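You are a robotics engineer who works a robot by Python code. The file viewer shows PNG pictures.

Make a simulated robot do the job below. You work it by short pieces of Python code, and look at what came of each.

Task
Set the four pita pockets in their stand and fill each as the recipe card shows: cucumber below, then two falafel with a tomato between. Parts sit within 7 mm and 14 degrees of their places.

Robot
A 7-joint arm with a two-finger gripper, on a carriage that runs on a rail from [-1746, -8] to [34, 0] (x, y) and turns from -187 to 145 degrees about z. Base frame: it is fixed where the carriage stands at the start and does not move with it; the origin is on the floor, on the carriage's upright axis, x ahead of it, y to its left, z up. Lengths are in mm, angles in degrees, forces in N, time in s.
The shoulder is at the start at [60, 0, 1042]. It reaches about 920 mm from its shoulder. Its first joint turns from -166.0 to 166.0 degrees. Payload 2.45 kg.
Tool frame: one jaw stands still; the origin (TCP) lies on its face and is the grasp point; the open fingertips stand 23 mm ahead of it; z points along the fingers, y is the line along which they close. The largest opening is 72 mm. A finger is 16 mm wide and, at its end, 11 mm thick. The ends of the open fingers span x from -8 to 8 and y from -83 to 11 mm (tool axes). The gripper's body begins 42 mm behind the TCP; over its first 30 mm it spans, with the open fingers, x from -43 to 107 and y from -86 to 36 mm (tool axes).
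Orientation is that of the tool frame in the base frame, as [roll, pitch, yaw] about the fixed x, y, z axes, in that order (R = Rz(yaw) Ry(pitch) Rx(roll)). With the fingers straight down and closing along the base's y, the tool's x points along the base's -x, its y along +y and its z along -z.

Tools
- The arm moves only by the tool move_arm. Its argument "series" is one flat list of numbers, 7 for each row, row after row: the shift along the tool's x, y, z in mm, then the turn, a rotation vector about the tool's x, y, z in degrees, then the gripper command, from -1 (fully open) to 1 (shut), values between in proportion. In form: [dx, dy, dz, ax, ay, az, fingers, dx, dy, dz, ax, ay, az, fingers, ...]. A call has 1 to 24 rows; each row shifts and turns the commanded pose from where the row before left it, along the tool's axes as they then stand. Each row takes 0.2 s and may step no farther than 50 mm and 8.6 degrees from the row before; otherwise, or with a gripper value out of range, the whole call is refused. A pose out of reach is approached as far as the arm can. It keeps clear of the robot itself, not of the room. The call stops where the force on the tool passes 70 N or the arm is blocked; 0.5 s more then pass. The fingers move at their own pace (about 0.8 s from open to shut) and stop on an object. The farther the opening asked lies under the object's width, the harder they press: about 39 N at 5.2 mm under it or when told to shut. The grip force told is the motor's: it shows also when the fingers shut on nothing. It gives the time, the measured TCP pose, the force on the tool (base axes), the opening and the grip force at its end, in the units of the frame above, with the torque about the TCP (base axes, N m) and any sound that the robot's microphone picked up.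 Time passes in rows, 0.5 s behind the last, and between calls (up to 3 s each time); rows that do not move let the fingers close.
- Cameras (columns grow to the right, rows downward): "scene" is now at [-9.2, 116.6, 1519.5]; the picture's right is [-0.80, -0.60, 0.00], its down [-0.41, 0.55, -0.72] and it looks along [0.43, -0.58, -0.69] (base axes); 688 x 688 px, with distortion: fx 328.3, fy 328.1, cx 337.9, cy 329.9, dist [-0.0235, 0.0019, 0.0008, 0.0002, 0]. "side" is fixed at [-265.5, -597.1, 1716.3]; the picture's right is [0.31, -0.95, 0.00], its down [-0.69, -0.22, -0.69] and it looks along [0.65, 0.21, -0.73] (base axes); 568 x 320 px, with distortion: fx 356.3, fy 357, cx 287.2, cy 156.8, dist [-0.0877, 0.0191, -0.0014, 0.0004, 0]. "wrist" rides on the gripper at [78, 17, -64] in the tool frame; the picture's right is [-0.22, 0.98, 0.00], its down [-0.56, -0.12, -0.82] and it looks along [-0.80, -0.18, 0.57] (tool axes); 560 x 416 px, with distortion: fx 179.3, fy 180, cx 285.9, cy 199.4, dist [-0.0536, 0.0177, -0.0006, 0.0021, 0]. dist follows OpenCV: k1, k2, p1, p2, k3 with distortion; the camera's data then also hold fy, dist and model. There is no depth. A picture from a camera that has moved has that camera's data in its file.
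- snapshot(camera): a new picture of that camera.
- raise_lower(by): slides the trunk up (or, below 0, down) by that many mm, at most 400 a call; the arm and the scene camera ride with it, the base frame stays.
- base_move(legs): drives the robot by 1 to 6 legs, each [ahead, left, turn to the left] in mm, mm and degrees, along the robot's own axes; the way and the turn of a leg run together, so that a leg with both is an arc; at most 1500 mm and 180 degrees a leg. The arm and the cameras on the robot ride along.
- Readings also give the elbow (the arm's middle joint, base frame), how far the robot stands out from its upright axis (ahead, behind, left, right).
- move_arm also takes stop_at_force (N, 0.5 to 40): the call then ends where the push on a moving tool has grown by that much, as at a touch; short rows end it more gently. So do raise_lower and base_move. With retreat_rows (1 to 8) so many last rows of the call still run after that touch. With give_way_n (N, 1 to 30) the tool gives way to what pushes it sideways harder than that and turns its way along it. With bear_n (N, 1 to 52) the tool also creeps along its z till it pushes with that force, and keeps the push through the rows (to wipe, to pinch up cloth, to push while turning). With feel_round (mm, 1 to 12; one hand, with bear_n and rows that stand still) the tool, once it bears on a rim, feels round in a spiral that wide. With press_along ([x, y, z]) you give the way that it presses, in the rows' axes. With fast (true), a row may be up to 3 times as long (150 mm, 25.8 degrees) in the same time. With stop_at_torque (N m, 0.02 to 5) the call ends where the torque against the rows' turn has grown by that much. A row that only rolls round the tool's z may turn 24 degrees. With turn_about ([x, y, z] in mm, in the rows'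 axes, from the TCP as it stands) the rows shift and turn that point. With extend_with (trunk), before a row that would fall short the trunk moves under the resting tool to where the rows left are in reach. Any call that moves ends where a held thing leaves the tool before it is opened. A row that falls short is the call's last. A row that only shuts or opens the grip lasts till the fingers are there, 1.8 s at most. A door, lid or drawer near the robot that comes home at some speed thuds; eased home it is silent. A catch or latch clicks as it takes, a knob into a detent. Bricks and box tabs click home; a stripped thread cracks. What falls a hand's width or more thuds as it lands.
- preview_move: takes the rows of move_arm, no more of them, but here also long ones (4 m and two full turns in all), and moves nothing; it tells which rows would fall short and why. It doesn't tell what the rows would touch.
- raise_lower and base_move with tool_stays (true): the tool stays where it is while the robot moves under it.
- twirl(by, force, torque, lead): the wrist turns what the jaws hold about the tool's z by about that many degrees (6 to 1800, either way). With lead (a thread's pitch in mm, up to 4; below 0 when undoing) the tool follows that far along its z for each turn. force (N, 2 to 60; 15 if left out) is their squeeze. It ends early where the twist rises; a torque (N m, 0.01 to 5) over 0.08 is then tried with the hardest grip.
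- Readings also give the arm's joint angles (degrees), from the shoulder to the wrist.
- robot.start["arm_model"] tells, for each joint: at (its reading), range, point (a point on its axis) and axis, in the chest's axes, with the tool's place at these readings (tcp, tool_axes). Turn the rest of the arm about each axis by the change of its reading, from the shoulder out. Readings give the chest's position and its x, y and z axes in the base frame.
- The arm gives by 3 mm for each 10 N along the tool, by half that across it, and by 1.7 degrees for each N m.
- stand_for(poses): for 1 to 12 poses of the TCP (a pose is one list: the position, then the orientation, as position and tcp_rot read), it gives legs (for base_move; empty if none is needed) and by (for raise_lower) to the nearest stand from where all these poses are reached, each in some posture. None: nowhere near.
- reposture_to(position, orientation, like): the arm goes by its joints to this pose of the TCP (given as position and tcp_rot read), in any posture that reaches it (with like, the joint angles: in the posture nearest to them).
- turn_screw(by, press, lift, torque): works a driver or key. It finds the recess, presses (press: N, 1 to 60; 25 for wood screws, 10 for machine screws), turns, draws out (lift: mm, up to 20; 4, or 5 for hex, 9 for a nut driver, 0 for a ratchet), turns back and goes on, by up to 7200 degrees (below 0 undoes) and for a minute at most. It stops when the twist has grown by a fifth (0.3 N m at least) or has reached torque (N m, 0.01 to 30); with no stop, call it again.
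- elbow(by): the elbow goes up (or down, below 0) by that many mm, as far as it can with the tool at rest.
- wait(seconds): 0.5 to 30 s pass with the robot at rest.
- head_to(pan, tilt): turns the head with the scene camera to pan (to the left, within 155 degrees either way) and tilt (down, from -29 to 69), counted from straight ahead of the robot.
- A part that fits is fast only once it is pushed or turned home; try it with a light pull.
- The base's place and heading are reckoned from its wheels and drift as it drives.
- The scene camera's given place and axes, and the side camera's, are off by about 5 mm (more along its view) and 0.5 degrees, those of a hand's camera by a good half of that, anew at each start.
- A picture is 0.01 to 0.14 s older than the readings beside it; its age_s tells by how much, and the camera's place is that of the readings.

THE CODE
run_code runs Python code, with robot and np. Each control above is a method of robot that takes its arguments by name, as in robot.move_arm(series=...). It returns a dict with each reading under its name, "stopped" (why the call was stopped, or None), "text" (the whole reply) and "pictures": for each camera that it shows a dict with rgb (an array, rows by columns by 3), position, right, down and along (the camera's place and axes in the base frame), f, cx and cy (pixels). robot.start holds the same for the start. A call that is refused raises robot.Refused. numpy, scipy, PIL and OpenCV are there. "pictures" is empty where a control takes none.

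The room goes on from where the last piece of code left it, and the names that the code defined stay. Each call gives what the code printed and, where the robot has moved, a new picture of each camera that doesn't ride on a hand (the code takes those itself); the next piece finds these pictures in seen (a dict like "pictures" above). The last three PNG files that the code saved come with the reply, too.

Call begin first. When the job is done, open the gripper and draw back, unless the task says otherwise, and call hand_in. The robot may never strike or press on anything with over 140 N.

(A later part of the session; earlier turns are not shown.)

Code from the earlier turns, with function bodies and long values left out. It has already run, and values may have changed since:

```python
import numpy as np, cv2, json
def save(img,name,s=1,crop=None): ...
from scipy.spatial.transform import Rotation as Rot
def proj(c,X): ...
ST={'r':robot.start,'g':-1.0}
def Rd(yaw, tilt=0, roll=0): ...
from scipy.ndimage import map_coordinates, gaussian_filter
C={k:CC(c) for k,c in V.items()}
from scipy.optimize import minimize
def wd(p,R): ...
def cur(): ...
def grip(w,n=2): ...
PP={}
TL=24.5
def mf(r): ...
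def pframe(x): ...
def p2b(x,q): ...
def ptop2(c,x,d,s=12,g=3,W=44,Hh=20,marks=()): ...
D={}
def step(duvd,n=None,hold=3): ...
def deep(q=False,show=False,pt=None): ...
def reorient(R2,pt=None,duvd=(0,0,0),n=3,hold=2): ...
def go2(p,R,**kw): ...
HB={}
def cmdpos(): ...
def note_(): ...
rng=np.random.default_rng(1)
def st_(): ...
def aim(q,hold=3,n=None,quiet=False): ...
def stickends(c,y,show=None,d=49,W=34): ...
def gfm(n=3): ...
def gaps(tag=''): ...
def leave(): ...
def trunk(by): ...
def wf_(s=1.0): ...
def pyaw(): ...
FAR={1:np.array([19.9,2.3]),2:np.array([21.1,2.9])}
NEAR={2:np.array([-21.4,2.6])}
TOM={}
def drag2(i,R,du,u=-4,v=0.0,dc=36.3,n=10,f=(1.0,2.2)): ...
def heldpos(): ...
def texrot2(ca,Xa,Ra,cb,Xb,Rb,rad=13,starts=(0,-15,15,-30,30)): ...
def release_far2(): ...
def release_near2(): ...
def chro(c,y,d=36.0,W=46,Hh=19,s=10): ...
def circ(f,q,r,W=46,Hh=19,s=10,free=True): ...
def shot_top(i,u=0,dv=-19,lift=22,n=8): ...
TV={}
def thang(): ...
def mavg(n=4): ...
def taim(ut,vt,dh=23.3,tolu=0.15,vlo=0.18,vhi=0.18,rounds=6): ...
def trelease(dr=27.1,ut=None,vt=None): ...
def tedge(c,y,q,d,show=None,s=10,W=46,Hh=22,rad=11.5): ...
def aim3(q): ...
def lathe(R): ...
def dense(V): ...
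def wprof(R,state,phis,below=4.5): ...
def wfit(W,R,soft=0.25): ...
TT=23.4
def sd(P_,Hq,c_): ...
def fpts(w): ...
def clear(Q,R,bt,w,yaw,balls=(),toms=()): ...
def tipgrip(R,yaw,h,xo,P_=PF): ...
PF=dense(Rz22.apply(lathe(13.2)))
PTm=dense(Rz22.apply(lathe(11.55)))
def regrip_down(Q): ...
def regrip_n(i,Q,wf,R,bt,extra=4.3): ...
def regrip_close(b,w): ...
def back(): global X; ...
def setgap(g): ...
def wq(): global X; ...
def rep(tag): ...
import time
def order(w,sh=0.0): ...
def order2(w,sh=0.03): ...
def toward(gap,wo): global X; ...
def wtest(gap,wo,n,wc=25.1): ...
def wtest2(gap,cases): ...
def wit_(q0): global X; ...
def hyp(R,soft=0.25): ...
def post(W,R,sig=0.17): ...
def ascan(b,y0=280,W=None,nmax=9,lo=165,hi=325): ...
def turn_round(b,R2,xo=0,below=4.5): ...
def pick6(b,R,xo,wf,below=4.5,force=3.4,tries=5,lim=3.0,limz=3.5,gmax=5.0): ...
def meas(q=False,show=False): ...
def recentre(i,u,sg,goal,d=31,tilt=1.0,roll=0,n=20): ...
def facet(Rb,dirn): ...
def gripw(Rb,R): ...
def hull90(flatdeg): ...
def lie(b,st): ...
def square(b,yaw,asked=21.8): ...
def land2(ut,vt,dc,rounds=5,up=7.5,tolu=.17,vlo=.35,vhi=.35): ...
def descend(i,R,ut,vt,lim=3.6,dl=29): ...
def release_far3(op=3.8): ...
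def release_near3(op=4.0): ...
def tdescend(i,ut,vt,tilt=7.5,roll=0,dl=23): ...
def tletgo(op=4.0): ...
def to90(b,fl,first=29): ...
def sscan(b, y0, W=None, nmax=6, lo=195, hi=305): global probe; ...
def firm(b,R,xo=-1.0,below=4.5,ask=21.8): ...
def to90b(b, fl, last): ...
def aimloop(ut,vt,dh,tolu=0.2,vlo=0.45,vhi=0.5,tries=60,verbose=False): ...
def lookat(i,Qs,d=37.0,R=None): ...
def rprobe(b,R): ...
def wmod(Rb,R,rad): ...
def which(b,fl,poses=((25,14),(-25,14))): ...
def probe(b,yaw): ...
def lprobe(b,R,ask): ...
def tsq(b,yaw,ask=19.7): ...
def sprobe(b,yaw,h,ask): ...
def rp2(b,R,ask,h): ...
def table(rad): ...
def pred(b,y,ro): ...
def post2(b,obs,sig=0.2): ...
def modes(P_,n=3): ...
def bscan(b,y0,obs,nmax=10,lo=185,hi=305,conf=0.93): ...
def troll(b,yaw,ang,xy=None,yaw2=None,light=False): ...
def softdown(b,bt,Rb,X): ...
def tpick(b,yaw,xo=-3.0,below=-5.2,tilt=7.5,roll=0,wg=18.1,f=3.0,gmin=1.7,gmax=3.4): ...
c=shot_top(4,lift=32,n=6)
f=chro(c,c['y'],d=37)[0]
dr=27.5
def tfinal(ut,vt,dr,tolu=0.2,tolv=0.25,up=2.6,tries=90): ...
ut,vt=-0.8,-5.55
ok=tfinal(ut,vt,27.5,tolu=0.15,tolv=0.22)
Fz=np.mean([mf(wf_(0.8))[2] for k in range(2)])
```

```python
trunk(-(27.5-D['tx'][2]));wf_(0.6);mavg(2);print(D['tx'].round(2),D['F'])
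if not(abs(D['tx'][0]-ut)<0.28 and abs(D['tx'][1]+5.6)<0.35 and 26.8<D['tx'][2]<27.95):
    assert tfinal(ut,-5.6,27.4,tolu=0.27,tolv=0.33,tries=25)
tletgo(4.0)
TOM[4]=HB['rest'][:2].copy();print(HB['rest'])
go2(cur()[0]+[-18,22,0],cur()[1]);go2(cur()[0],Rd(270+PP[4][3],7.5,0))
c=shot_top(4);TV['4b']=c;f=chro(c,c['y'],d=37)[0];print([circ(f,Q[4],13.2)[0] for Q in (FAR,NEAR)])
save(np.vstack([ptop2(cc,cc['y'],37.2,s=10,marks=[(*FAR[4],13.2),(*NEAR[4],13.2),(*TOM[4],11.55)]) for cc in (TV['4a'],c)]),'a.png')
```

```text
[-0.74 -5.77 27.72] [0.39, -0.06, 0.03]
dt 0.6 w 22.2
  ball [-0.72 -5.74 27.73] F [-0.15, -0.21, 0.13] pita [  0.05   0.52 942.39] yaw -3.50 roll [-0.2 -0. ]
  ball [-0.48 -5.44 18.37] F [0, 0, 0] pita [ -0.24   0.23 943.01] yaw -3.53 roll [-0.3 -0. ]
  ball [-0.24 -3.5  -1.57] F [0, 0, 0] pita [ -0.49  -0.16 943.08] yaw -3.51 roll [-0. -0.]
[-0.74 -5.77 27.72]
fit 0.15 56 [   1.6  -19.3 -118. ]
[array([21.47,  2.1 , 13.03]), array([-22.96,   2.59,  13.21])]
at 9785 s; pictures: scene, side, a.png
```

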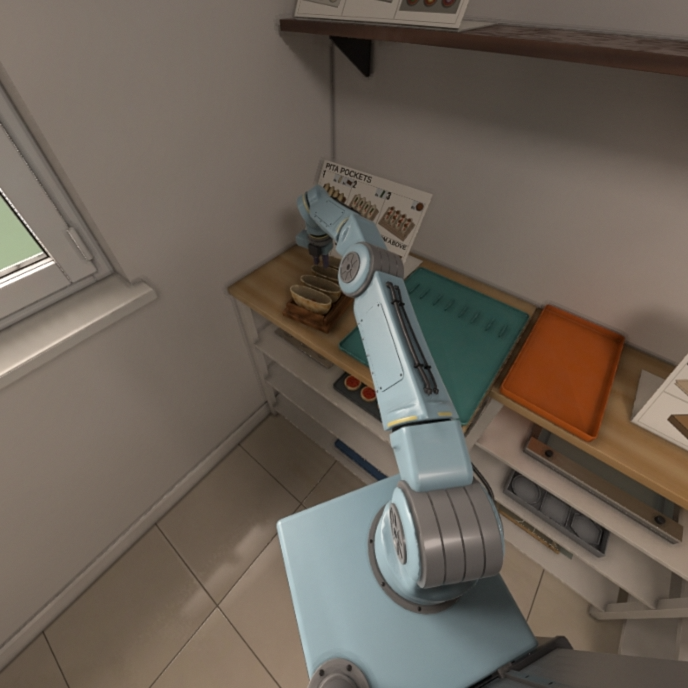

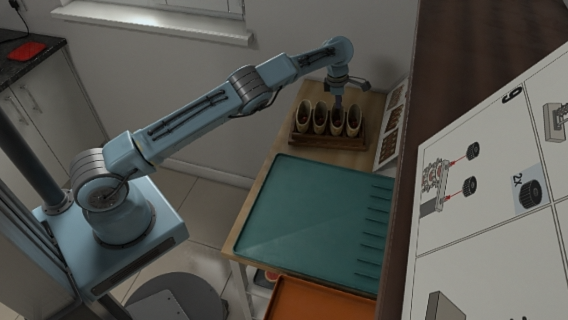

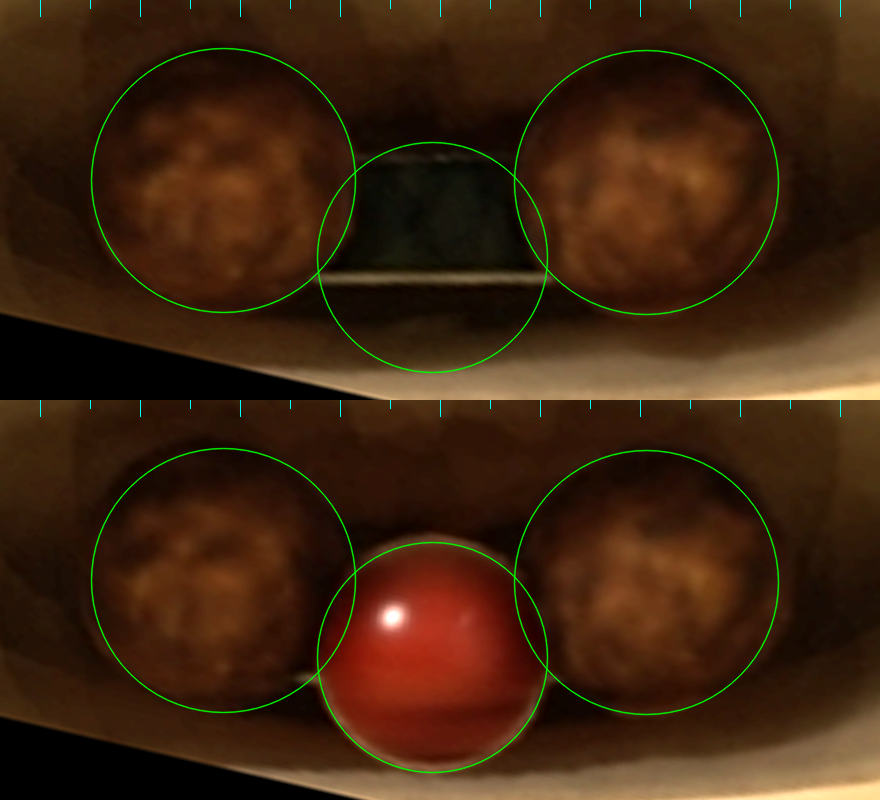

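```python
FAR[4]=np.array([21.3,2.0]);NEAR[4]=np.array([-22.85,2.3]);TOM[4]=np.array([-0.75,-5.3])
VS=[shot_top(4,u=u_,dv=-19,lift=22,n=6) for u_ in (-40,22)]
save(np.hstack([ptop2(c,c['y'],37.6,s=12,g=3,W=26,Hh=20,marks=[(-0.75,-5.3,11.45)]) for c in VS]),'a.png')
wf_(20);c=shot_top(4);TV['4c']=c
def tshift(ca,cb,Q,d=26.0,r=8.5):
    # shift of a falafel's top texture between two top views, in the pita's frame
    g=np.mgrid[-r:r+.1:.4,-r:r+.1:.4].reshape(2,-1).T;g=g[np.hypot(*g.T)<r];dz=37-np.sqrt(13**2-(g**2).sum(1))
    def val(c,e):
        im=np.log(c['rgb'][...,:2].astype(float).sum(2)+10);im=gaussian_filter(im,0.6)-gaussian_filter(im,2.5);o,M=pframe(c['y'])
        return map_coordinates(im,proj(c,o+np.c_[g+Q+e,dz]@M.T).T[::-1],order=3)
    va=val(ca,np.zeros(2));s=min((minimize(lambda e:-np.corrcoef(va,val(cb,e))[0,1],e0,method='Nelder-Mead',options=dict(initial_simplex=np.array(e0)+np.array([[0,0],[.5,0],[0,.5]]),xatol=.02)) for e0 in ([0.,0],[1.,0],[-1.,0])),key=lambda s:s.fun)
    return s.x.round(2),round(-s.fun,2)
for Q in (FAR,NEAR):print('P4',tshift(TV['4a'],TV['4b'],Q[4]),tshift(TV['4b'],TV['4c'],Q[4]))
c=shot_top(1);TV['1c']=c
for Q in (FAR,NEAR):print('P1',tshift(TV['1b'],TV['1c'],Q[1]))
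save(np.vstack([ptop2(cc,cc['y'],37.2,s=10,marks=[(*FAR[i_],13.2),(*NEAR[i_],13.2),(*TOM[i_],11.55)]) for i_,cc in ((4,TV['4c']),(1,TV['1c']))]),'b.png')
```

```text
fit 0.14 72 [ -38.5  -18.4 -118.1]
fit 0.13 50 [  20.1  -16.7 -116.5]
fit 0.15 56 [   0.6  -18.9 -116.1]
P4 (array([0.28, 0.06]), np.float64(0.98)) (array([-0.  , -0.01]), np.float64(0.98))
P4 (array([-0.94,  0.41]), np.float64(0.97)) (array([-0.01, -0.04]), np.float64(0.98))
fit 0.12 56 [   0.2  -19.3 -115.5]
P1 (array([-0.01,  0.08]), np.float64(0.98))
P1 (array([-0.11,  0.08]), np.float64(0.97))
at 9816 s; pictures: scene, side, a.png, b.png
```

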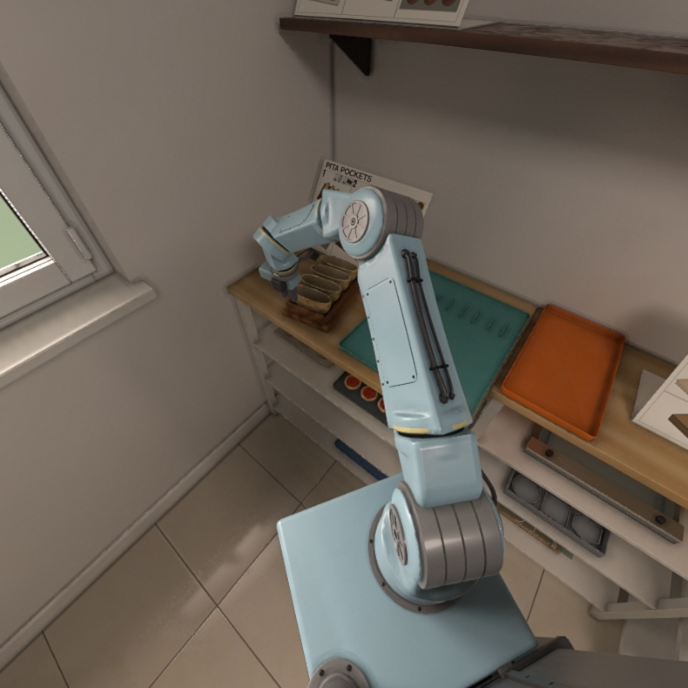

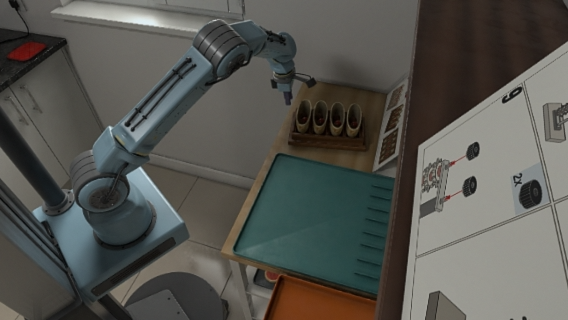

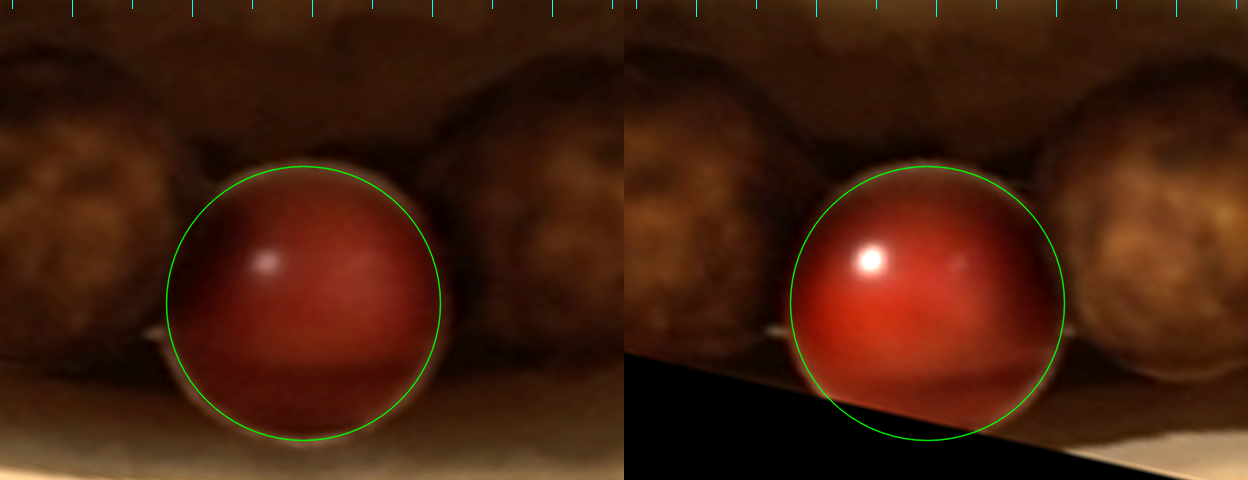

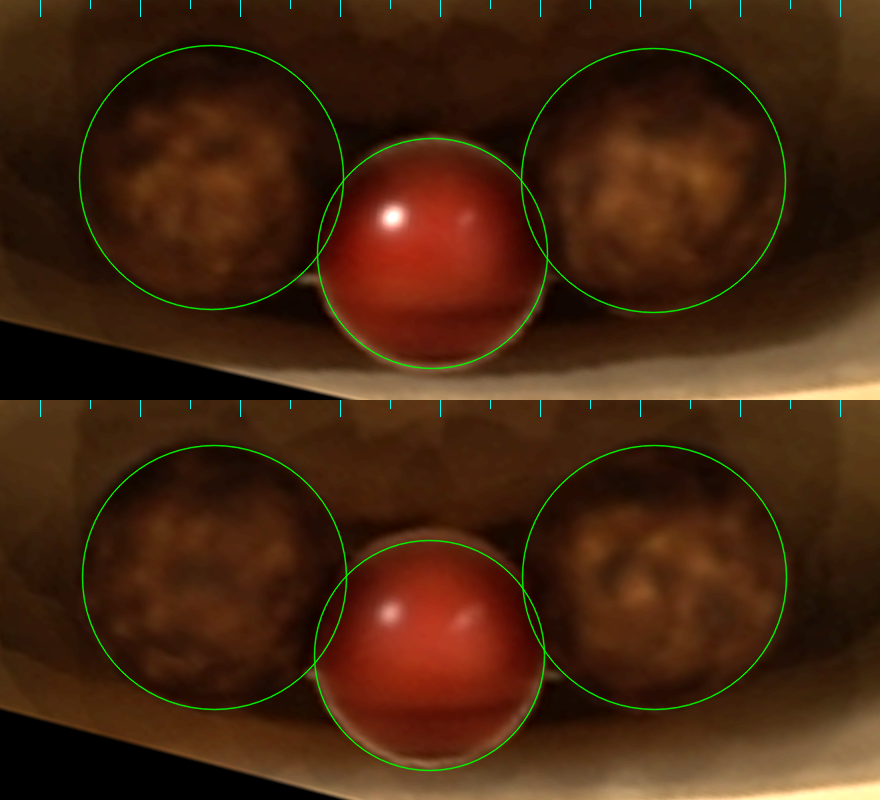

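```python
c=TV[3];f=chro(c,c['y'],d=36.3)[0]
for q0 in ((-24,2),(-23.5,2.2),(-24.5,2.2)):print(circ(f,q0,13.2)[0])
save(ptop2(c,c['y'],36.3,s=14,g=4,W=42,marks=[(-24,2.1,13.2),(-2.3,-5.6,11.55)]),'a.png')
Qn=np.array([-23.9,2.1,36.1]);Tq=(-2.3,-5.6,37.7);yaw3=PP[3][3];res=[]
for ps_ in (0,4,7,10,14):
  for roll in (0,4,8,12):
    for tilt in (2,4.5,7.5):
      for h in (5,6.5,7.5):
        for xo in (-4.5,-3,-1.5,0,1.5,3):
            R_=Rd(270+yaw3+ps_,tilt,roll);bt,w_=tipgrip(R_,yaw3,h,xo,PF)
            a=clear(Qn,R_,bt,w_,yaw3,toms=[Tq]);b_=clear(Qn,R_,bt+[0,-1,0],w_+3.6,yaw3,toms=[Tq])
            res.append((min(min(a.values()),min(b_.values())),ps_,roll,tilt,h,xo,round(float(w_),1),{k:min(a[k],b_[k]) for k in ('fixtip','fixrim','movrim','movobj')}))
res.sort(key=lambda t:-t[0])
for h in (5,6.5,7.5):
    for r_ in [r_ for r_ in res if r_[4]==h][:4]:print(r_)
print('tomato out');res2=[]
for ps_ in (-20,-10,0,10):
  for roll in (-14,-18,-22,-26,-30):
    for tilt in (4,8,12,16):
        for xo in (-6,-4,-2,0):
            R_=Rd(270+yaw3+ps_,tilt,roll);bt,w_=tipgrip(R_,yaw3,6.3,xo,PTm)
            a=clear(Tq,R_,bt,w_,yaw3,balls=[Qn,(32.3,0,42.5)]);b_=clear(Tq,R_,bt+[0,-0.7,0],w_+3.6,yaw3,balls=[Qn,(32.3,0,42.5)])
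            res2.append((min(min(a.values()),min(b_.values())),round(wd(p2b(PP[3],Tq)-R_@bt,R_)),ps_,roll,tilt,xo,round(float(w_),1),{k:min(a[k],b_[k]) for k in a}))
res2.sort(key=lambda t:-t[0])
for r_ in res2[:2]+[r_ for r_ in res2 if r_[1]<736][:3]:print(r_)
```

```text
[-24.68   1.73  13.14]
[-24.57   2.03  13.17]
[-24.71   1.69  13.14]
(-0.1, 10, 8, 2, 5, 1.5, 23.4, {'fixtip': 1.1, 'fixrim': 0.7, 'movrim': 0.4, 'movobj': -0.1})
(-0.4, 10, 8, 4.5, 5, 0, 23.4, {'fixtip': 0.7, 'fixrim': 0.3, 'movrim': 0.4, 'movobj': -0.4})
(-0.4, 10, 8, 7.5, 5, -1.5, 23.4, {'fixtip': -0.1, 'fixrim': -0.1, 'movrim': -0.2, 'movobj': -0.4})
(-0.6, 7, 8, 2, 5, 1.5, 23.7, {'fixtip': 0.2, 'fixrim': -0.6, 'movrim': 1.6, 'movobj': -0.6})
(0.6, 10, 8, 2, 6.5, 1.5, 21.8, {'fixtip': 1.8, 'fixrim': 1.0, 'movrim': 0.6, 'movobj': 1.2})
(0.6, 10, 8, 4.5, 6.5, 0, 21.7, {'fixtip': 1.7, 'fixrim': 1.0, 'movrim': 0.6, 'movobj': 1.0})
(0.5, 10, 8, 2, 6.5, 0, 21.8, {'fixtip': 1.4, 'fixrim': 0.5, 'movrim': 2.0, 'movobj': 0.5})
(0.4, 7, 8, 4.5, 6.5, -1.5, 22.0, {'fixtip': 1.2, 'fixrim': 1.1, 'movrim': 3.1, 'movobj': 0.4})
(1.3, 7, 8, 4.5, 7.5, -1.5, 20.7, {'fixtip': 1.9, 'fixrim': 1.7, 'movrim': 3.3, 'movobj': 1.3})
(1.2, 0, 8, 4.5, 7.5, -4.5, 20.9, {'fixtip': 1.2, 'fixrim': 1.3, 'movrim': 8.1, 'movobj': 1.2})
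(1.2, 4, 8, 4.5, 7.5, -3, 20.8, {'fixtip': 1.4, 'fixrim': 1.4, 'movrim': 6.0, 'movobj': 1.2})
(1.1, 10, 8, 2, 7.5, 0, 20.5, {'fixtip': 2.1, 'fixrim': 1.1, 'movrim': 2.3, 'movobj': 1.4})
tomato out
(-1.0, 737, 10, -18, 8, -4, 18.3, {'fixtip': -0.6, 'fixrim': 0.7, 'fixobj': -1.0, 'movtip': 2.1, 'movrim': 0.8, 'movobj': -0.8})
(-1.2, 747, 10, -18, 4, -2, 18.4, {'fixtip': 0.3, 'fixrim': 0.8, 'fixobj': -1.2, 'movtip': 3.6, 'movrim': 2.4, 'movobj': -1.0})
(-1.7, 727, 10, -18, 12, -6, 18.1, {'fixtip': -1.7, 'fixrim': 0.6, 'fixobj': -0.5, 'movtip': 0.7, 'movrim': 0.3, 'movobj': -0.9})
(-1.7, 726, 10, -18, 12, -4, 18.1, {'fixtip': 0.4, 'fixrim': 2.6, 'fixobj': -1.7, 'movtip': 2.5, 'movrim': -1.5, 'movobj': -0.8})
(-1.9, 707, 10, -14, 16, -6, 18.2, {'fixtip': -1.5, 'fixrim': 1.9, 'fixobj': -1.9, 'movtip': 1.6, 'movrim': 0.9, 'movobj': 0.1})
at 9816 s; pictures: a.png
```

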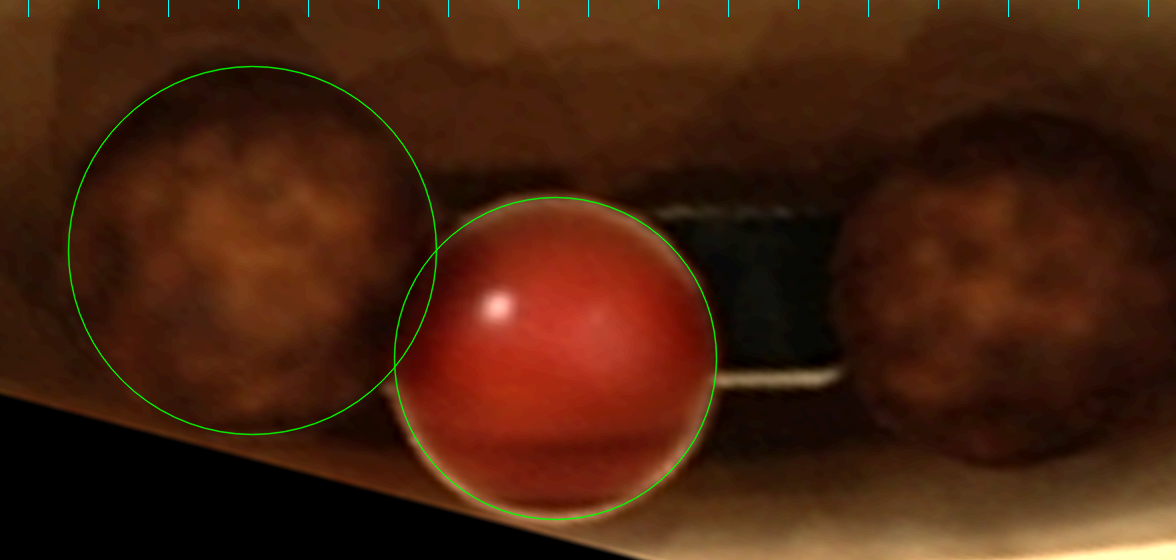

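```python
c=shot_top(3);TV['3c']=c;print(tshift(TV[3],c,(-24,2)),stickends(c,c['y'])[0])
Qn=np.array([-24.2,2.0,36.1])
R=Rd(270+yaw3+8,4.5,7.5);bt,w_=tipgrip(R,yaw3,6.5,-0.7,PF);print(bt,w_,clear(Qn,R,bt,w_,yaw3,toms=[Tq]),clear(Qn,R,bt+[0,-0.9,0],w_+3.6,yaw3,toms=[Tq]),wd(p2b(PP[3],Qn)-R@bt,R))
trunk(ST['r']['trunk travel left (down, up)'][1]-14);HB['b']='x'
regrip_n(3,Qn,w_,R,bt+[0,-0.3,0],extra=3.7)
print(D['tx'].round(2),clear(D['tx'],C['hov']['tcp'][1],HB['bt'],w_+3.7,D['x'][3],toms=[Tq]),ST['r']['trunk travel left (down, up)'],ST['r']['joint angles'])
```

```text
fit 0.09 54 [   2.1  -19.5 -118.7]
(array([-0.08, -0.07]), np.float64(0.95)) [-8.5 17.5  4.5]
[ -0.7  -11.03  29.9 ] 21.92806531184312 {'fixtip': 2.0, 'fixrim': 1.2, 'fixobj': 20.1, 'movtip': 5.1, 'movrim': 2.3, 'movobj': 0.2} {'fixtip': 1.5, 'fixrim': 0.8, 'fixobj': 21.0, 'movtip': 4.8, 'movrim': 1.9, 'movobj': 0.2} 674.703707010655
  above gap fixed -1.07 moving 4.77  x -1.20 z 14.41 F [0.21, 0.12, 0.33] pita [0.83 0.62] yaw -0.04 roll [-0.3 -0. ]
  in gap fixed -0.73 moving 4.43  x -0.71 z 9.13 F [0, 0, 0] pita [0.64 0.49] yaw 0.03 roll [-0.4  0. ]
  above gap fixed -1.40 moving 5.10  x -1.23 z 14.22 F [-0.37, -0.22, 0.09] pita [0.79 0.58] yaw -0.01 roll [-0.3 -0. ]
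  in gap fixed -0.71 moving 4.41  x -0.76 z 9.39 F [0, 0, 0] pita [0.72 0.57] yaw -0.06 roll [-0.3 -0.1]
  above gap fixed -1.30 moving 5.00  x -1.33 z 14.61 F [-0.05, -0.23, -0.04] pita [0.85 0.58] yaw -0.09 roll [-0.3 -0. ]
  in gap fixed -0.51 moving 4.21  x -0.94 z 9.36 F [0, 0, 0] pita [0.77 0.63] yaw -0.14 roll [-0.3 -0.1]
  above gap fixed -1.14 moving 4.84  x -1.29 z 14.34 F [0.01, -0.33, 0.56] pita [0.92 0.5 ] yaw 0.07 roll [-0.5 -0. ]
  in gap fixed -0.44 moving 4.14  x -1.07 z 9.60 F [0, 0, 0] pita [0.8  0.58] yaw -0.06 roll [-0.3  0. ]
  above gap fixed -1.18 moving 4.88  x -1.46 z 14.50 F [0.07, -0.13, 0.15] pita [0.81 0.6 ] yaw -0.08 roll [-0.4 -0.1]
  in gap fixed -0.48 moving 4.18  x -1.13 z 9.71 F [0, 0, 0] pita [0.75 0.6 ] yaw -0.10 roll [-0.3 -0.1]
  in gap fixed 0.51 moving 3.19  x -0.25 z 0.64 F [-0.57, 0.05, 1.35] pita [0.71 0.58] yaw -0.16 roll [-0.2 -0.1]
[-24.76   1.72  35.51] {'fixtip': 1.6, 'fixrim': 0.8, 'fixobj': 21.0, 'movtip': 5.2, 'movrim': 2.2, 'movobj': 0.8} [-561.0, 29.0] [27.1, 65.7, 39.3, 59.3, -56.2, 68.0, -149.5]
at 9839 s; pictures: scene, side
```

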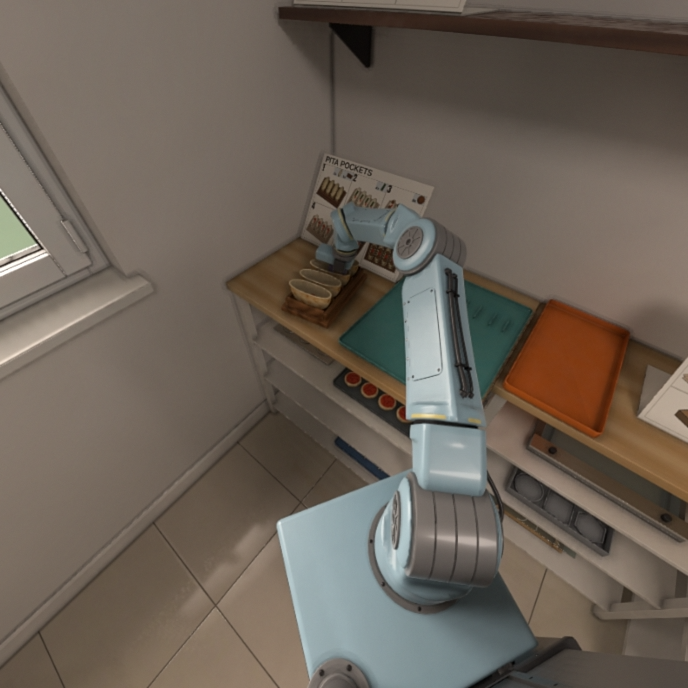

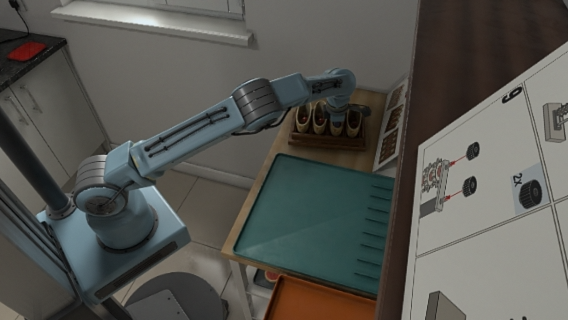

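```python
grip(19.9,4);gf=gfm(3);e=gaps('held gf %.1f'%gf);print(ST['r']['width'])
trunk(2.0);wf_(0.5);meas();print(ST['r']['width'],gfm(3))
```

```text
t 9840.2 pos [614.8, -481.9, 938.6] F [0.3, 0.9, 2.9] w 20.8 gf 7.8 J [27, 65, 39, 59, -56, 68, -149] 
  held gf 7.8 gap fixed 0.34 moving -2.36  x 0.08 z 0.90 F [-0.02, -0.51, 2.81] pita [0.6  0.38] yaw -0.06 roll [-0.4 -0.2]
20.8
Traceback (most recent call last):
  File "code515", line 2, in <module>
    trunk(2.0);wf_(0.5);meas();print(ST['r']['width'],gfm(3))
                        ~~~~^^
  File "code432", line 4, in meas
    WS.append(ST['r']['width']);return _meas0(q=q,show=show)
                                       ~~~~~~^^^^^^^^^^^^^^^
  File "code143", line 2, in meas
    (deep if D['i']<4 else own)(q=True,show=show,pt=HB['bt'])
    ~~~~~~~~~~~~~~~~~~~~~~~~~~~^^^^^^^^^^^^^^^^^^^^^^^^^^^^^^
  File "code106", line 25, in deep
    assert ok and e2<0.4 and np.linalg.norm(D['F'])<3,'guard'
           ^^^^^^^^^^^^^^^^^^^^^^^^^^^^^^^^^^^^^^^^^^
AssertionError: guard
at 9842 s; pictures: scene, side
```

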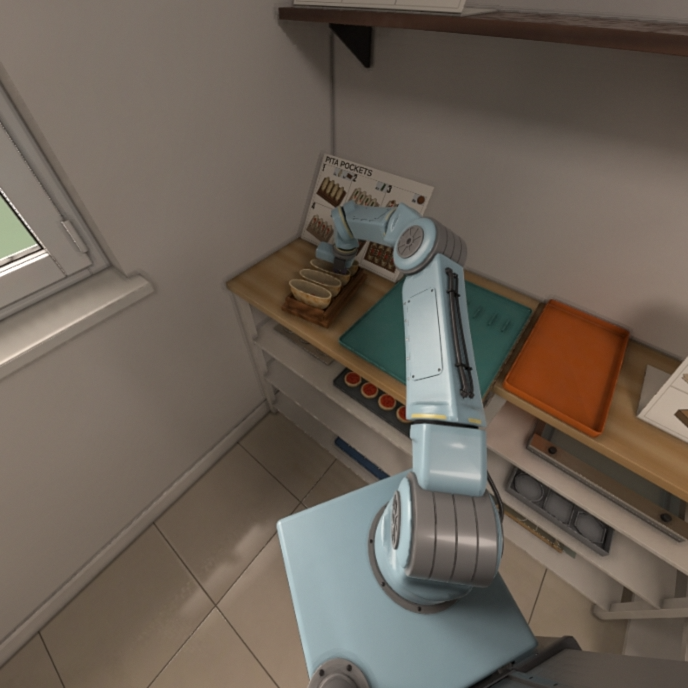

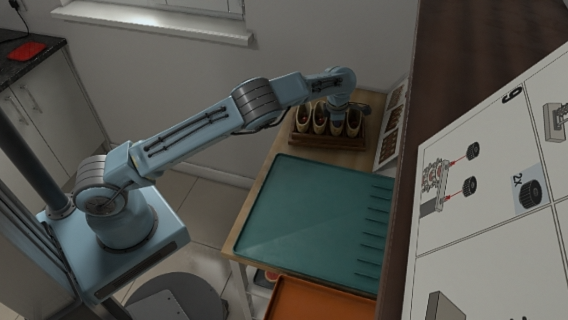

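```python
print(D['F'],D['tx'],ST['r']['width'],ST['r']['grasp_force'])
print([ (mf(wf_(0.6)),ST['r']['width'],ST['r']['grasp_force']) for k in range(3)])
try: deep(q=False,show=True,pt=HB['bt'])
except AssertionError as e: print(e)
```

```text
[-0.35, 0.4, 3.0] [-24.83   3.08  30.06] 10.3 1.0
[([-0.52, -0.05, 0.72], 20.1, 1.8), ([-0.11, -0.19, 0.88], 20.1, 1.6), ([-0.09, 0.1, 0.83], 20.1, 1.5)]
  off [0.77 0.46] dz -0.1 roll [-0.18  0.11] [0.09 0.18] dyaw 2.99 F [-0.09, 0.1, 0.83] fit 0.12 59 0.16 tool [-24.66   1.5   33.51] ty [-27.15  55.72  33.61]
at 9844 s; pictures: scene, side, w.png
```

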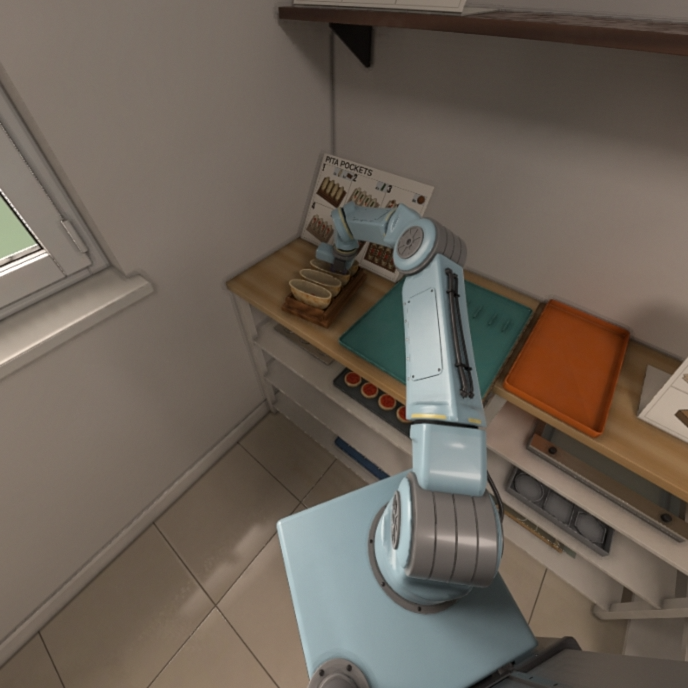

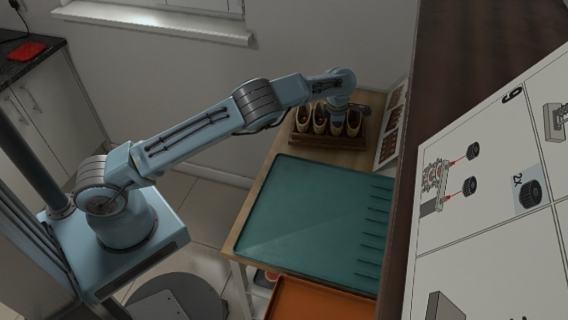

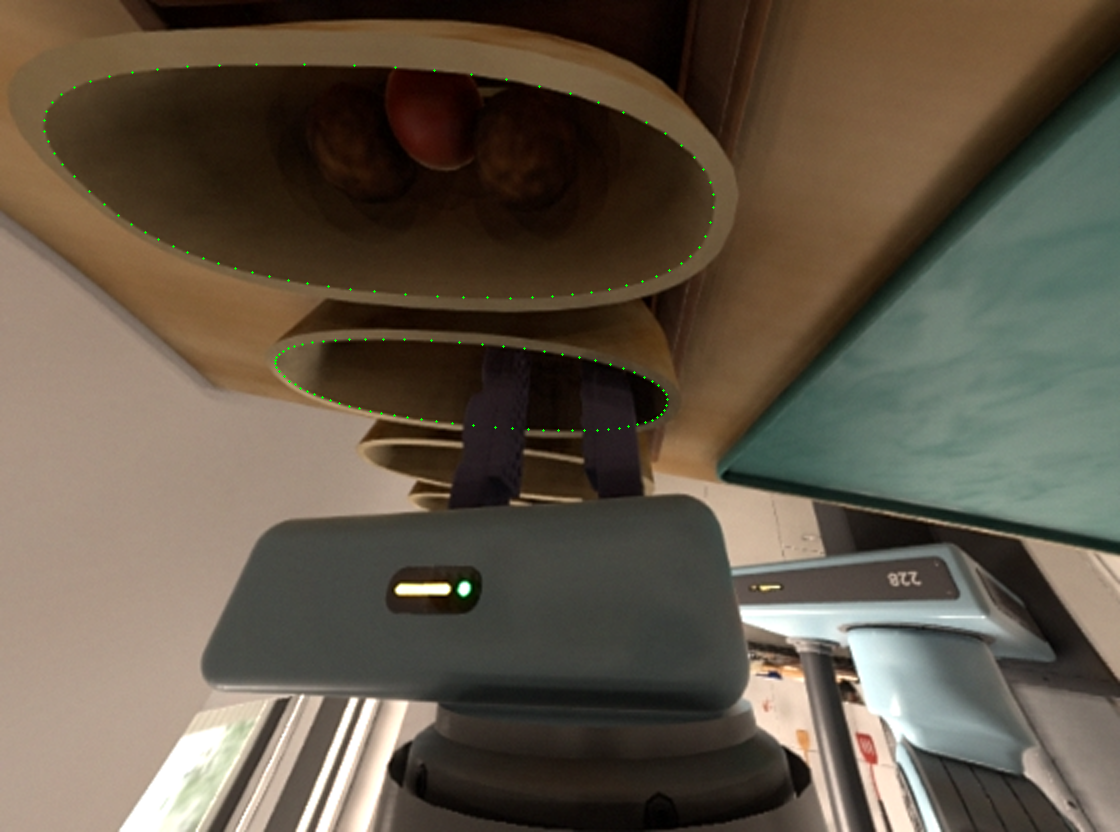

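```python
trunk(5);meas();trunk(min(12,ST['r']['trunk travel left (down, up)'][1]-0.5));meas();step([1,0,-18],n=4,hold=1);meas();leave()
c,o,im=lookat(3,[(-24.2,2.0)],d=36.3);TV['3d']=c;print(tshift(TV['3c'],c,(-24,2)))
save(np.vstack([ptop2(cc,cc['y'],36.3,s=12,g=4,W=46,marks=[(-24.2,2.0,13.2),(-2.3,-5.6,11.55)]) for cc in (TV['3c'],c)]),'a.png')
```

```text
ball [-24.71   1.52  33.21] F [0, 0, 0] pita [0.8  0.47] yaw -0.42 roll [-0.2 -0.1]
  ball [-24.81   1.47  22.33] F [0, 0, 0] pita [0.89 0.45] yaw -0.29 roll [-0.4  0. ]
  ball [-24.91   1.48   3.11] F [0, 0, 0] pita [0.78 0.5 ] yaw -0.37 roll [-0.3 -0.1]
fit 0.13 54 [   0.6  -16.7 -118.3]
seen [array([-24.63,   1.45,  13.25])] stick [-20.8   18.1   -1.35]
(array([ 0.27, -0.9 ]), np.float64(0.19))
at 9852 s; pictures: scene, side, a.png
```

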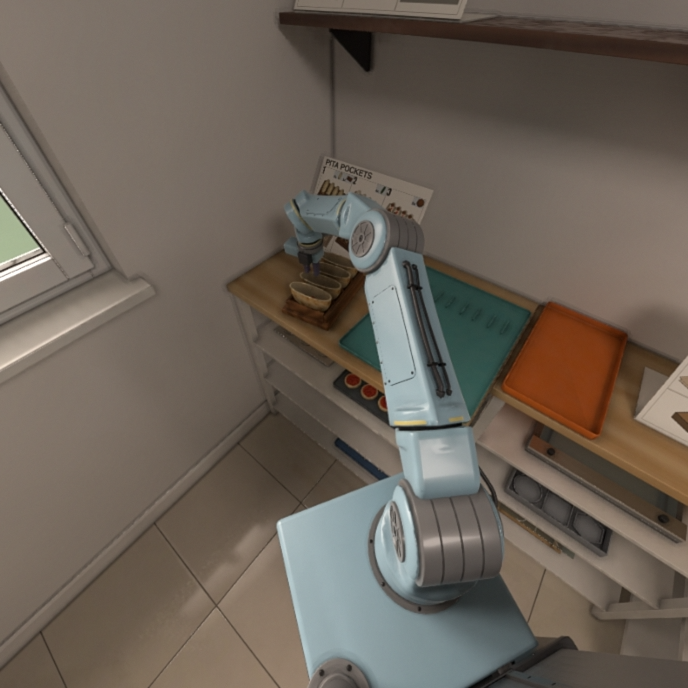

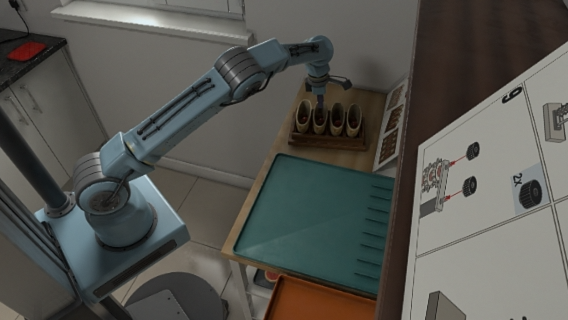

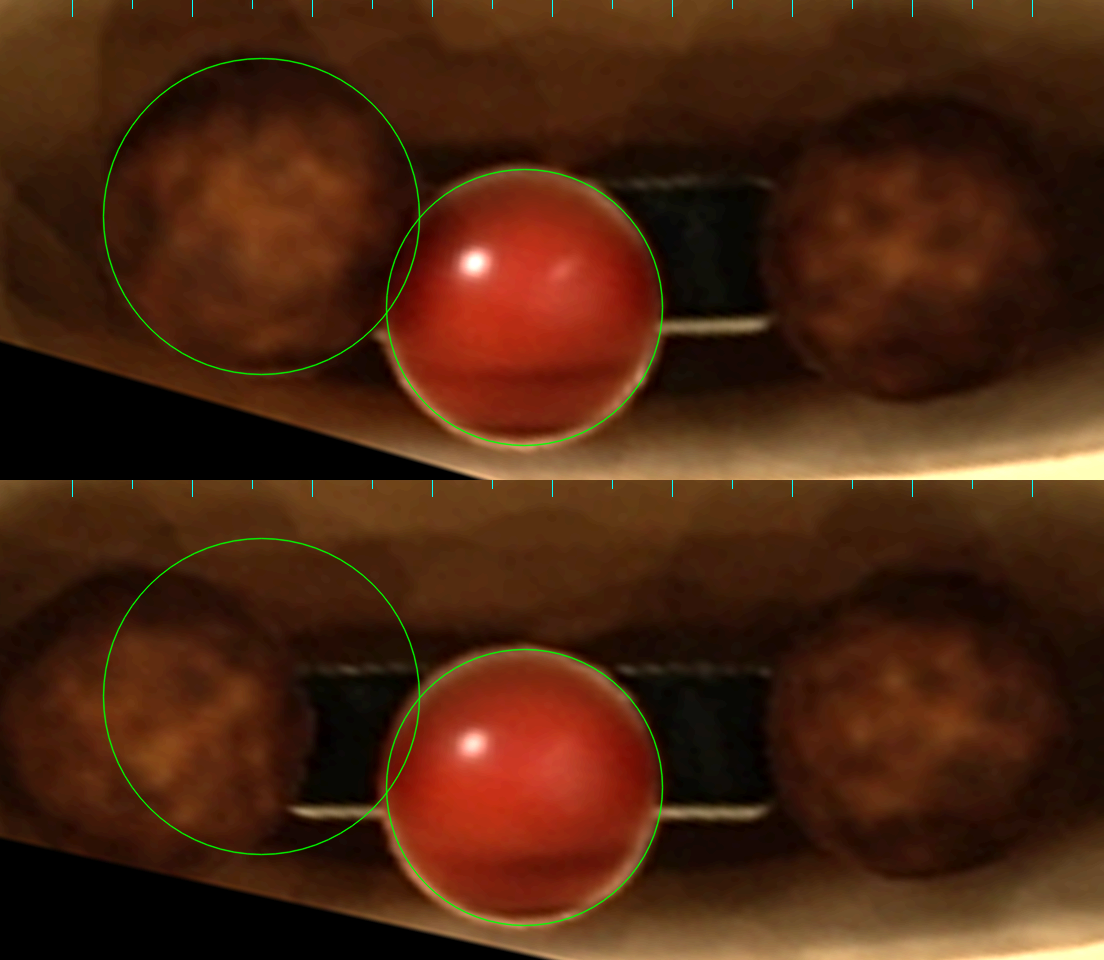

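```python
del NEAR[3]
for d_ in (39,40.5,42):print(d_,circ(chro(c,c['y'],d=d_,W=52)[0],(-34.3,0),13.2,W=52)[0],circ(chro(c,c['y'],d=d_+1.5,W=52)[0],(32.3,0),13.2,W=52)[0])
Tq=np.array([-2.4,-5.6,37.7]);Qn=np.array([-34.3,0,40.5]);Qf=np.array([32.3,0,42.5])
for h in (0,2,4):
    R_=Rd(270+yaw3,7.5,0);bt,w_=tipgrip(R_,yaw3,h,-3.5,PTm);print(h,bt.round(1),round(w_,1),clear(Tq,R_,bt+[0,-1,0],w_+4.2,yaw3,balls=[Qn,Qf]))
res=[]
for ps_ in (-5,0,5):
  for roll in (-10,-14,-18,-22,-26):
    for tilt in (0,4,8,12):
      for h in (1.5,3,4.5):
        for xo in (-6,-4,-2,0):
            R_=Rd(270+yaw3+ps_,tilt,roll);hw=np.sqrt(12.9**2-h**2);bt=np.array([xo,-hw-0.6,TT+h]);a=clear(Qn,R_,bt,2*hw+4,yaw3)
            res.append((min(a.values()),round(wd(p2b(PP[3],Qn)-R_@bt,R_)),ps_,roll,tilt,h,xo,a))
res.sort(key=lambda t:-t[0])
for h in (1.5,3,4.5):
    for r_ in [r_ for r_ in res if r_[5]==h and r_[1]<728][:4]:print(r_)
R_=Rd(270+yaw3,0,22);print('far, as done before',clear((32.6,0,43),R_,np.array([0,-12.6,TL+4.8]),26.2,yaw3))
```

```text
39 [-33.52  -0.1   13.39] [31.29  0.02 13.41]
40.5 [-33.7   -0.    13.48] [31.58  0.09 13.48]
42 [-33.8    0.06  13.57] [32.08  0.2  13.46]
0 [ -3.5 -11.2  23.4] 22.3 {'fixtip': -1.5, 'fixrim': -0.0, 'fixobj': -3.3, 'movtip': -1.3, 'movrim': 0.2, 'movobj': -2.0}
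2 [ -3.5 -11.2  25.4] 22.3 {'fixtip': -1.3, 'fixrim': 0.4, 'fixobj': -2.6, 'movtip': -0.3, 'movrim': 0.7, 'movobj': -1.2}
4 [ -3.5 -10.5  27.4] 21.1 {'fixtip': -0.2, 'fixrim': 0.9, 'fixobj': -1.3, 'movtip': 0.0, 'movrim': 1.2, 'movobj': 0.2}
(-1.2, 719, 5, -26, 12, 1.5, -2, {'fixtip': -1.2, 'fixrim': -0.7, 'movtip': 4.2, 'movrim': -1.2})
(-1.9, 727, 0, -26, 12, 1.5, -2, {'fixtip': -1.9, 'fixrim': -1.2, 'movtip': 2.0, 'movrim': 2.9})
(-2.1, 724, -5, -22, 12, 1.5, -4, {'fixtip': -2.1, 'fixrim': -0.6, 'movtip': -1.2, 'movrim': 1.1})
(-2.1, 726, 0, -22, 8, 1.5, -2, {'fixtip': -2.1, 'fixrim': -0.0, 'movtip': 3.1, 'movrim': 5.2})
(-1.2, 726, 0, -22, 8, 3, -2, {'fixtip': -1.2, 'fixrim': 0.4, 'movtip': 3.6, 'movrim': 5.5})
(-1.3, 724, -5, -22, 12, 3, -4, {'fixtip': -1.3, 'fixrim': -0.3, 'movtip': -0.1, 'movrim': 1.7})
(-1.3, 727, 0, -26, 12, 3, -2, {'fixtip': -1.3, 'fixrim': -0.9, 'movtip': 2.7, 'movrim': 3.1})
(-1.4, 721, 5, -26, 12, 3, -4, {'fixtip': -1.4, 'fixrim': 1.5, 'movtip': 3.1, 'movrim': 0.3})
(-0.2, 722, 5, -26, 12, 4.5, -4, {'fixtip': -0.2, 'fixrim': 1.7, 'movtip': 3.8, 'movrim': 0.0})
(-0.3, 727, 0, -22, 8, 4.5, -2, {'fixtip': -0.3, 'fixrim': 0.8, 'movtip': 4.2, 'movrim': 5.3})
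(-0.4, 725, -5, -22, 12, 4.5, -4, {'fixtip': -0.4, 'fixrim': -0.2, 'movtip': 0.2, 'movrim': 2.2})
(-0.4, 719, 0, -22, 12, 4.5, -4, {'fixtip': -0.4, 'fixrim': 0.4, 'movtip': 2.3, 'movrim': 4.6})
far, as done before {'fixtip': 6.4, 'fixrim': 6.9, 'movtip': 0.4, 'movrim': 2.7}
at 9852 s; pictures: none, as the robot has not moved
```

```python
Qn=np.array([-33.7,0,40.8]);Qf=np.array([31.9,0.1,42.8]);res=[]
for roll in (-6,-3,0,3):
  for tilt in (5,7.5,10):
    for h in (4,5,6):
      for xo in (-5,-4,-3):
        R_=Rd(270+yaw3,tilt,roll);bt,w_=tipgrip(R_,yaw3,h,xo,PTm);a=clear(Tq,R_,bt+[0,-0.9,0],w_+4.0,yaw3,balls=[Qn,Qf]);res.append((min(a.values()),roll,tilt,h,xo,round(float(w_),1),a))
res.sort(key=lambda t:-t[0])
for h in (4,5,6):
    for r_ in [r_ for r_ in res if r_[3]==h][:2]:print(r_)
_,roll,tilt,h,xo,w_,a=[r_ for r_ in res if r_[3]==5][0]
R=Rd(270+yaw3,tilt,roll);bt,w_=tipgrip(R,yaw3,h,xo,PTm)
trunk(ST['r']['trunk travel left (down, up)'][1]-10)
def regrip_down(Q):
    R=cur()[1];zt=pframe(D['x'])[1].T@R[:,2]
    aimloop(Q[0]-0.6,Q[1] if abs(Q[1])>0.01 else 0.01,Q[2]-13,tolu=0.25,vlo=0.5,vhi=0.5);wf_(0.5);meas()
    trunk(-(Q[2]-D['tx'][2]-3));wf_(0.5);meas()
    for k in range(2):
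        if D['F'][2]>0.7:break
        trunk(-max(1,(Q[2]-D['tx'][2])/(2-k)));wf_(0.6);gaps('in')
regrip_n(3,Tq,w_,R,bt+[0,-0.3,0],extra=4.0)
print(w_,D['tx'].round(2),clear(D['tx'],C['hov']['tcp'][1],HB['bt'],w_+4,D['x'][3],balls=[Qn,Qf]),ST['r']['trunk travel left (down, up)'])
```

```text
(-0.7, -3, 5, 4, -3, 21.0, {'fixtip': 0.4, 'fixrim': 0.9, 'fixobj': -0.7, 'movtip': 0.0, 'movrim': 0.5, 'movobj': -0.7})
(-0.7, -3, 10, 4, -4, 21.0, {'fixtip': 0.1, 'fixrim': 1.7, 'fixobj': -0.7, 'movtip': -0.5, 'movrim': 1.1, 'movobj': -0.5})
(0.1, -3, 5, 5, -3, 20.0, {'fixtip': 0.6, 'fixrim': 1.1, 'fixobj': 0.1, 'movtip': 0.2, 'movrim': 0.7, 'movobj': 0.2})
(0.0, -3, 7.5, 5, -3, 19.8, {'fixtip': 0.9, 'fixrim': 2.0, 'fixobj': 0.0, 'movtip': 0.5, 'movrim': 1.6, 'movobj': 0.1})
(0.9, -3, 7.5, 6, -3, 18.7, {'fixtip': 1.3, 'fixrim': 2.3, 'fixobj': 1.0, 'movtip': 0.9, 'movrim': 1.8, 'movobj': 1.0})
(0.9, -3, 10, 6, -3, 18.6, {'fixtip': 1.8, 'fixrim': 3.3, 'fixobj': 1.0, 'movtip': 1.2, 'movrim': 2.7, 'movobj': 0.9})
  ball [-3.02 -5.97 24.53] F [-0.19, -0.17, -0.26] pita [0.72 0.45] yaw -0.35 roll [-0.2  0. ]
  ball [-2.99 -5.97 34.65] F [-0.36, 0.0, 0.14] pita [0.82 0.43] yaw -0.35 roll [-0.3  0. ]
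  in gap fixed 0.94 moving 3.06  x -0.50 z 1.40 F [-0.17, -0.01, -0.17] pita [1.04 0.44] yaw -0.36 roll [-0.2  0.1]
  in gap fixed 0.81 moving 3.19  x -0.52 z 0.89 F [0.1, -0.53, 2.11] pita [0.97 0.42] yaw -0.49 roll [-0.3  0.1]
19.975213789458415 [-3.16 -6.03 36.73] {'fixtip': 0.4, 'fixrim': 0.8, 'fixobj': 0.6, 'movtip': -0.0, 'movrim': 0.2, 'movobj': 0.9} [-566.0, 24.0]
at 9870 s; pictures: scene, side
```

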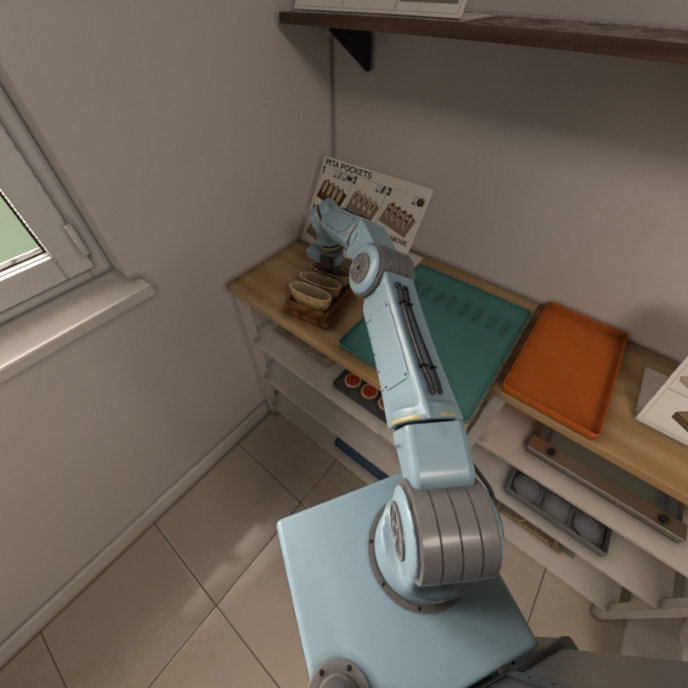

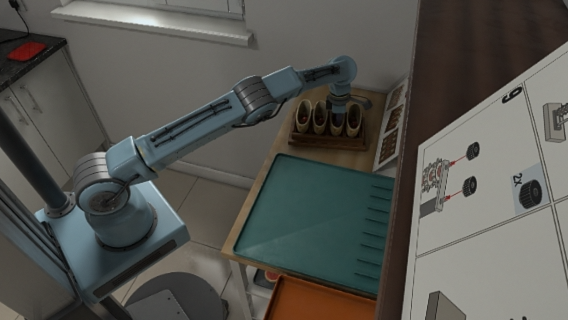

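```python
trunk(1.45);trunk(-1.0);wf_(0.6);gaps('eased')
grip(18.15,4);gf=gfm(3);e=gaps('held gf %.1f'%gf);print(ST['r']['width'])
if gf<1.5:
    grip(23.5,3);grip(17.6,4);gf=gfm(3);e=gaps('held gf %.1f'%gf);print(ST['r']['width'])
trunk(3.0);wf_(0.5);print(ST['r']['width'],gfm(3),mf(ST['r']))
```

```text
eased gap fixed 0.84 moving 3.16  x -0.55 z 0.88 F [0.1, -0.48, 2.49] pita [0.96 0.54] yaw -0.48 roll [-0.4  0.1]
t 9872.9 pos [642.0, -485.1, 935.8] F [-0.2, 0.8, 0.4] w 19.7 gf 8.9 J [15, 73, 30, 37, -61, 88, -151] 
  held gf 8.3 gap fixed 0.59 moving -2.41  x -0.33 z 0.82 F [0.35, -0.19, 0.09] pita [0.95 0.55] yaw -0.60 roll [-0.3  0. ]
19.7
19.7 8.7 [-0.17, -0.31, -0.13]
at 9875 s; pictures: scene, side
```

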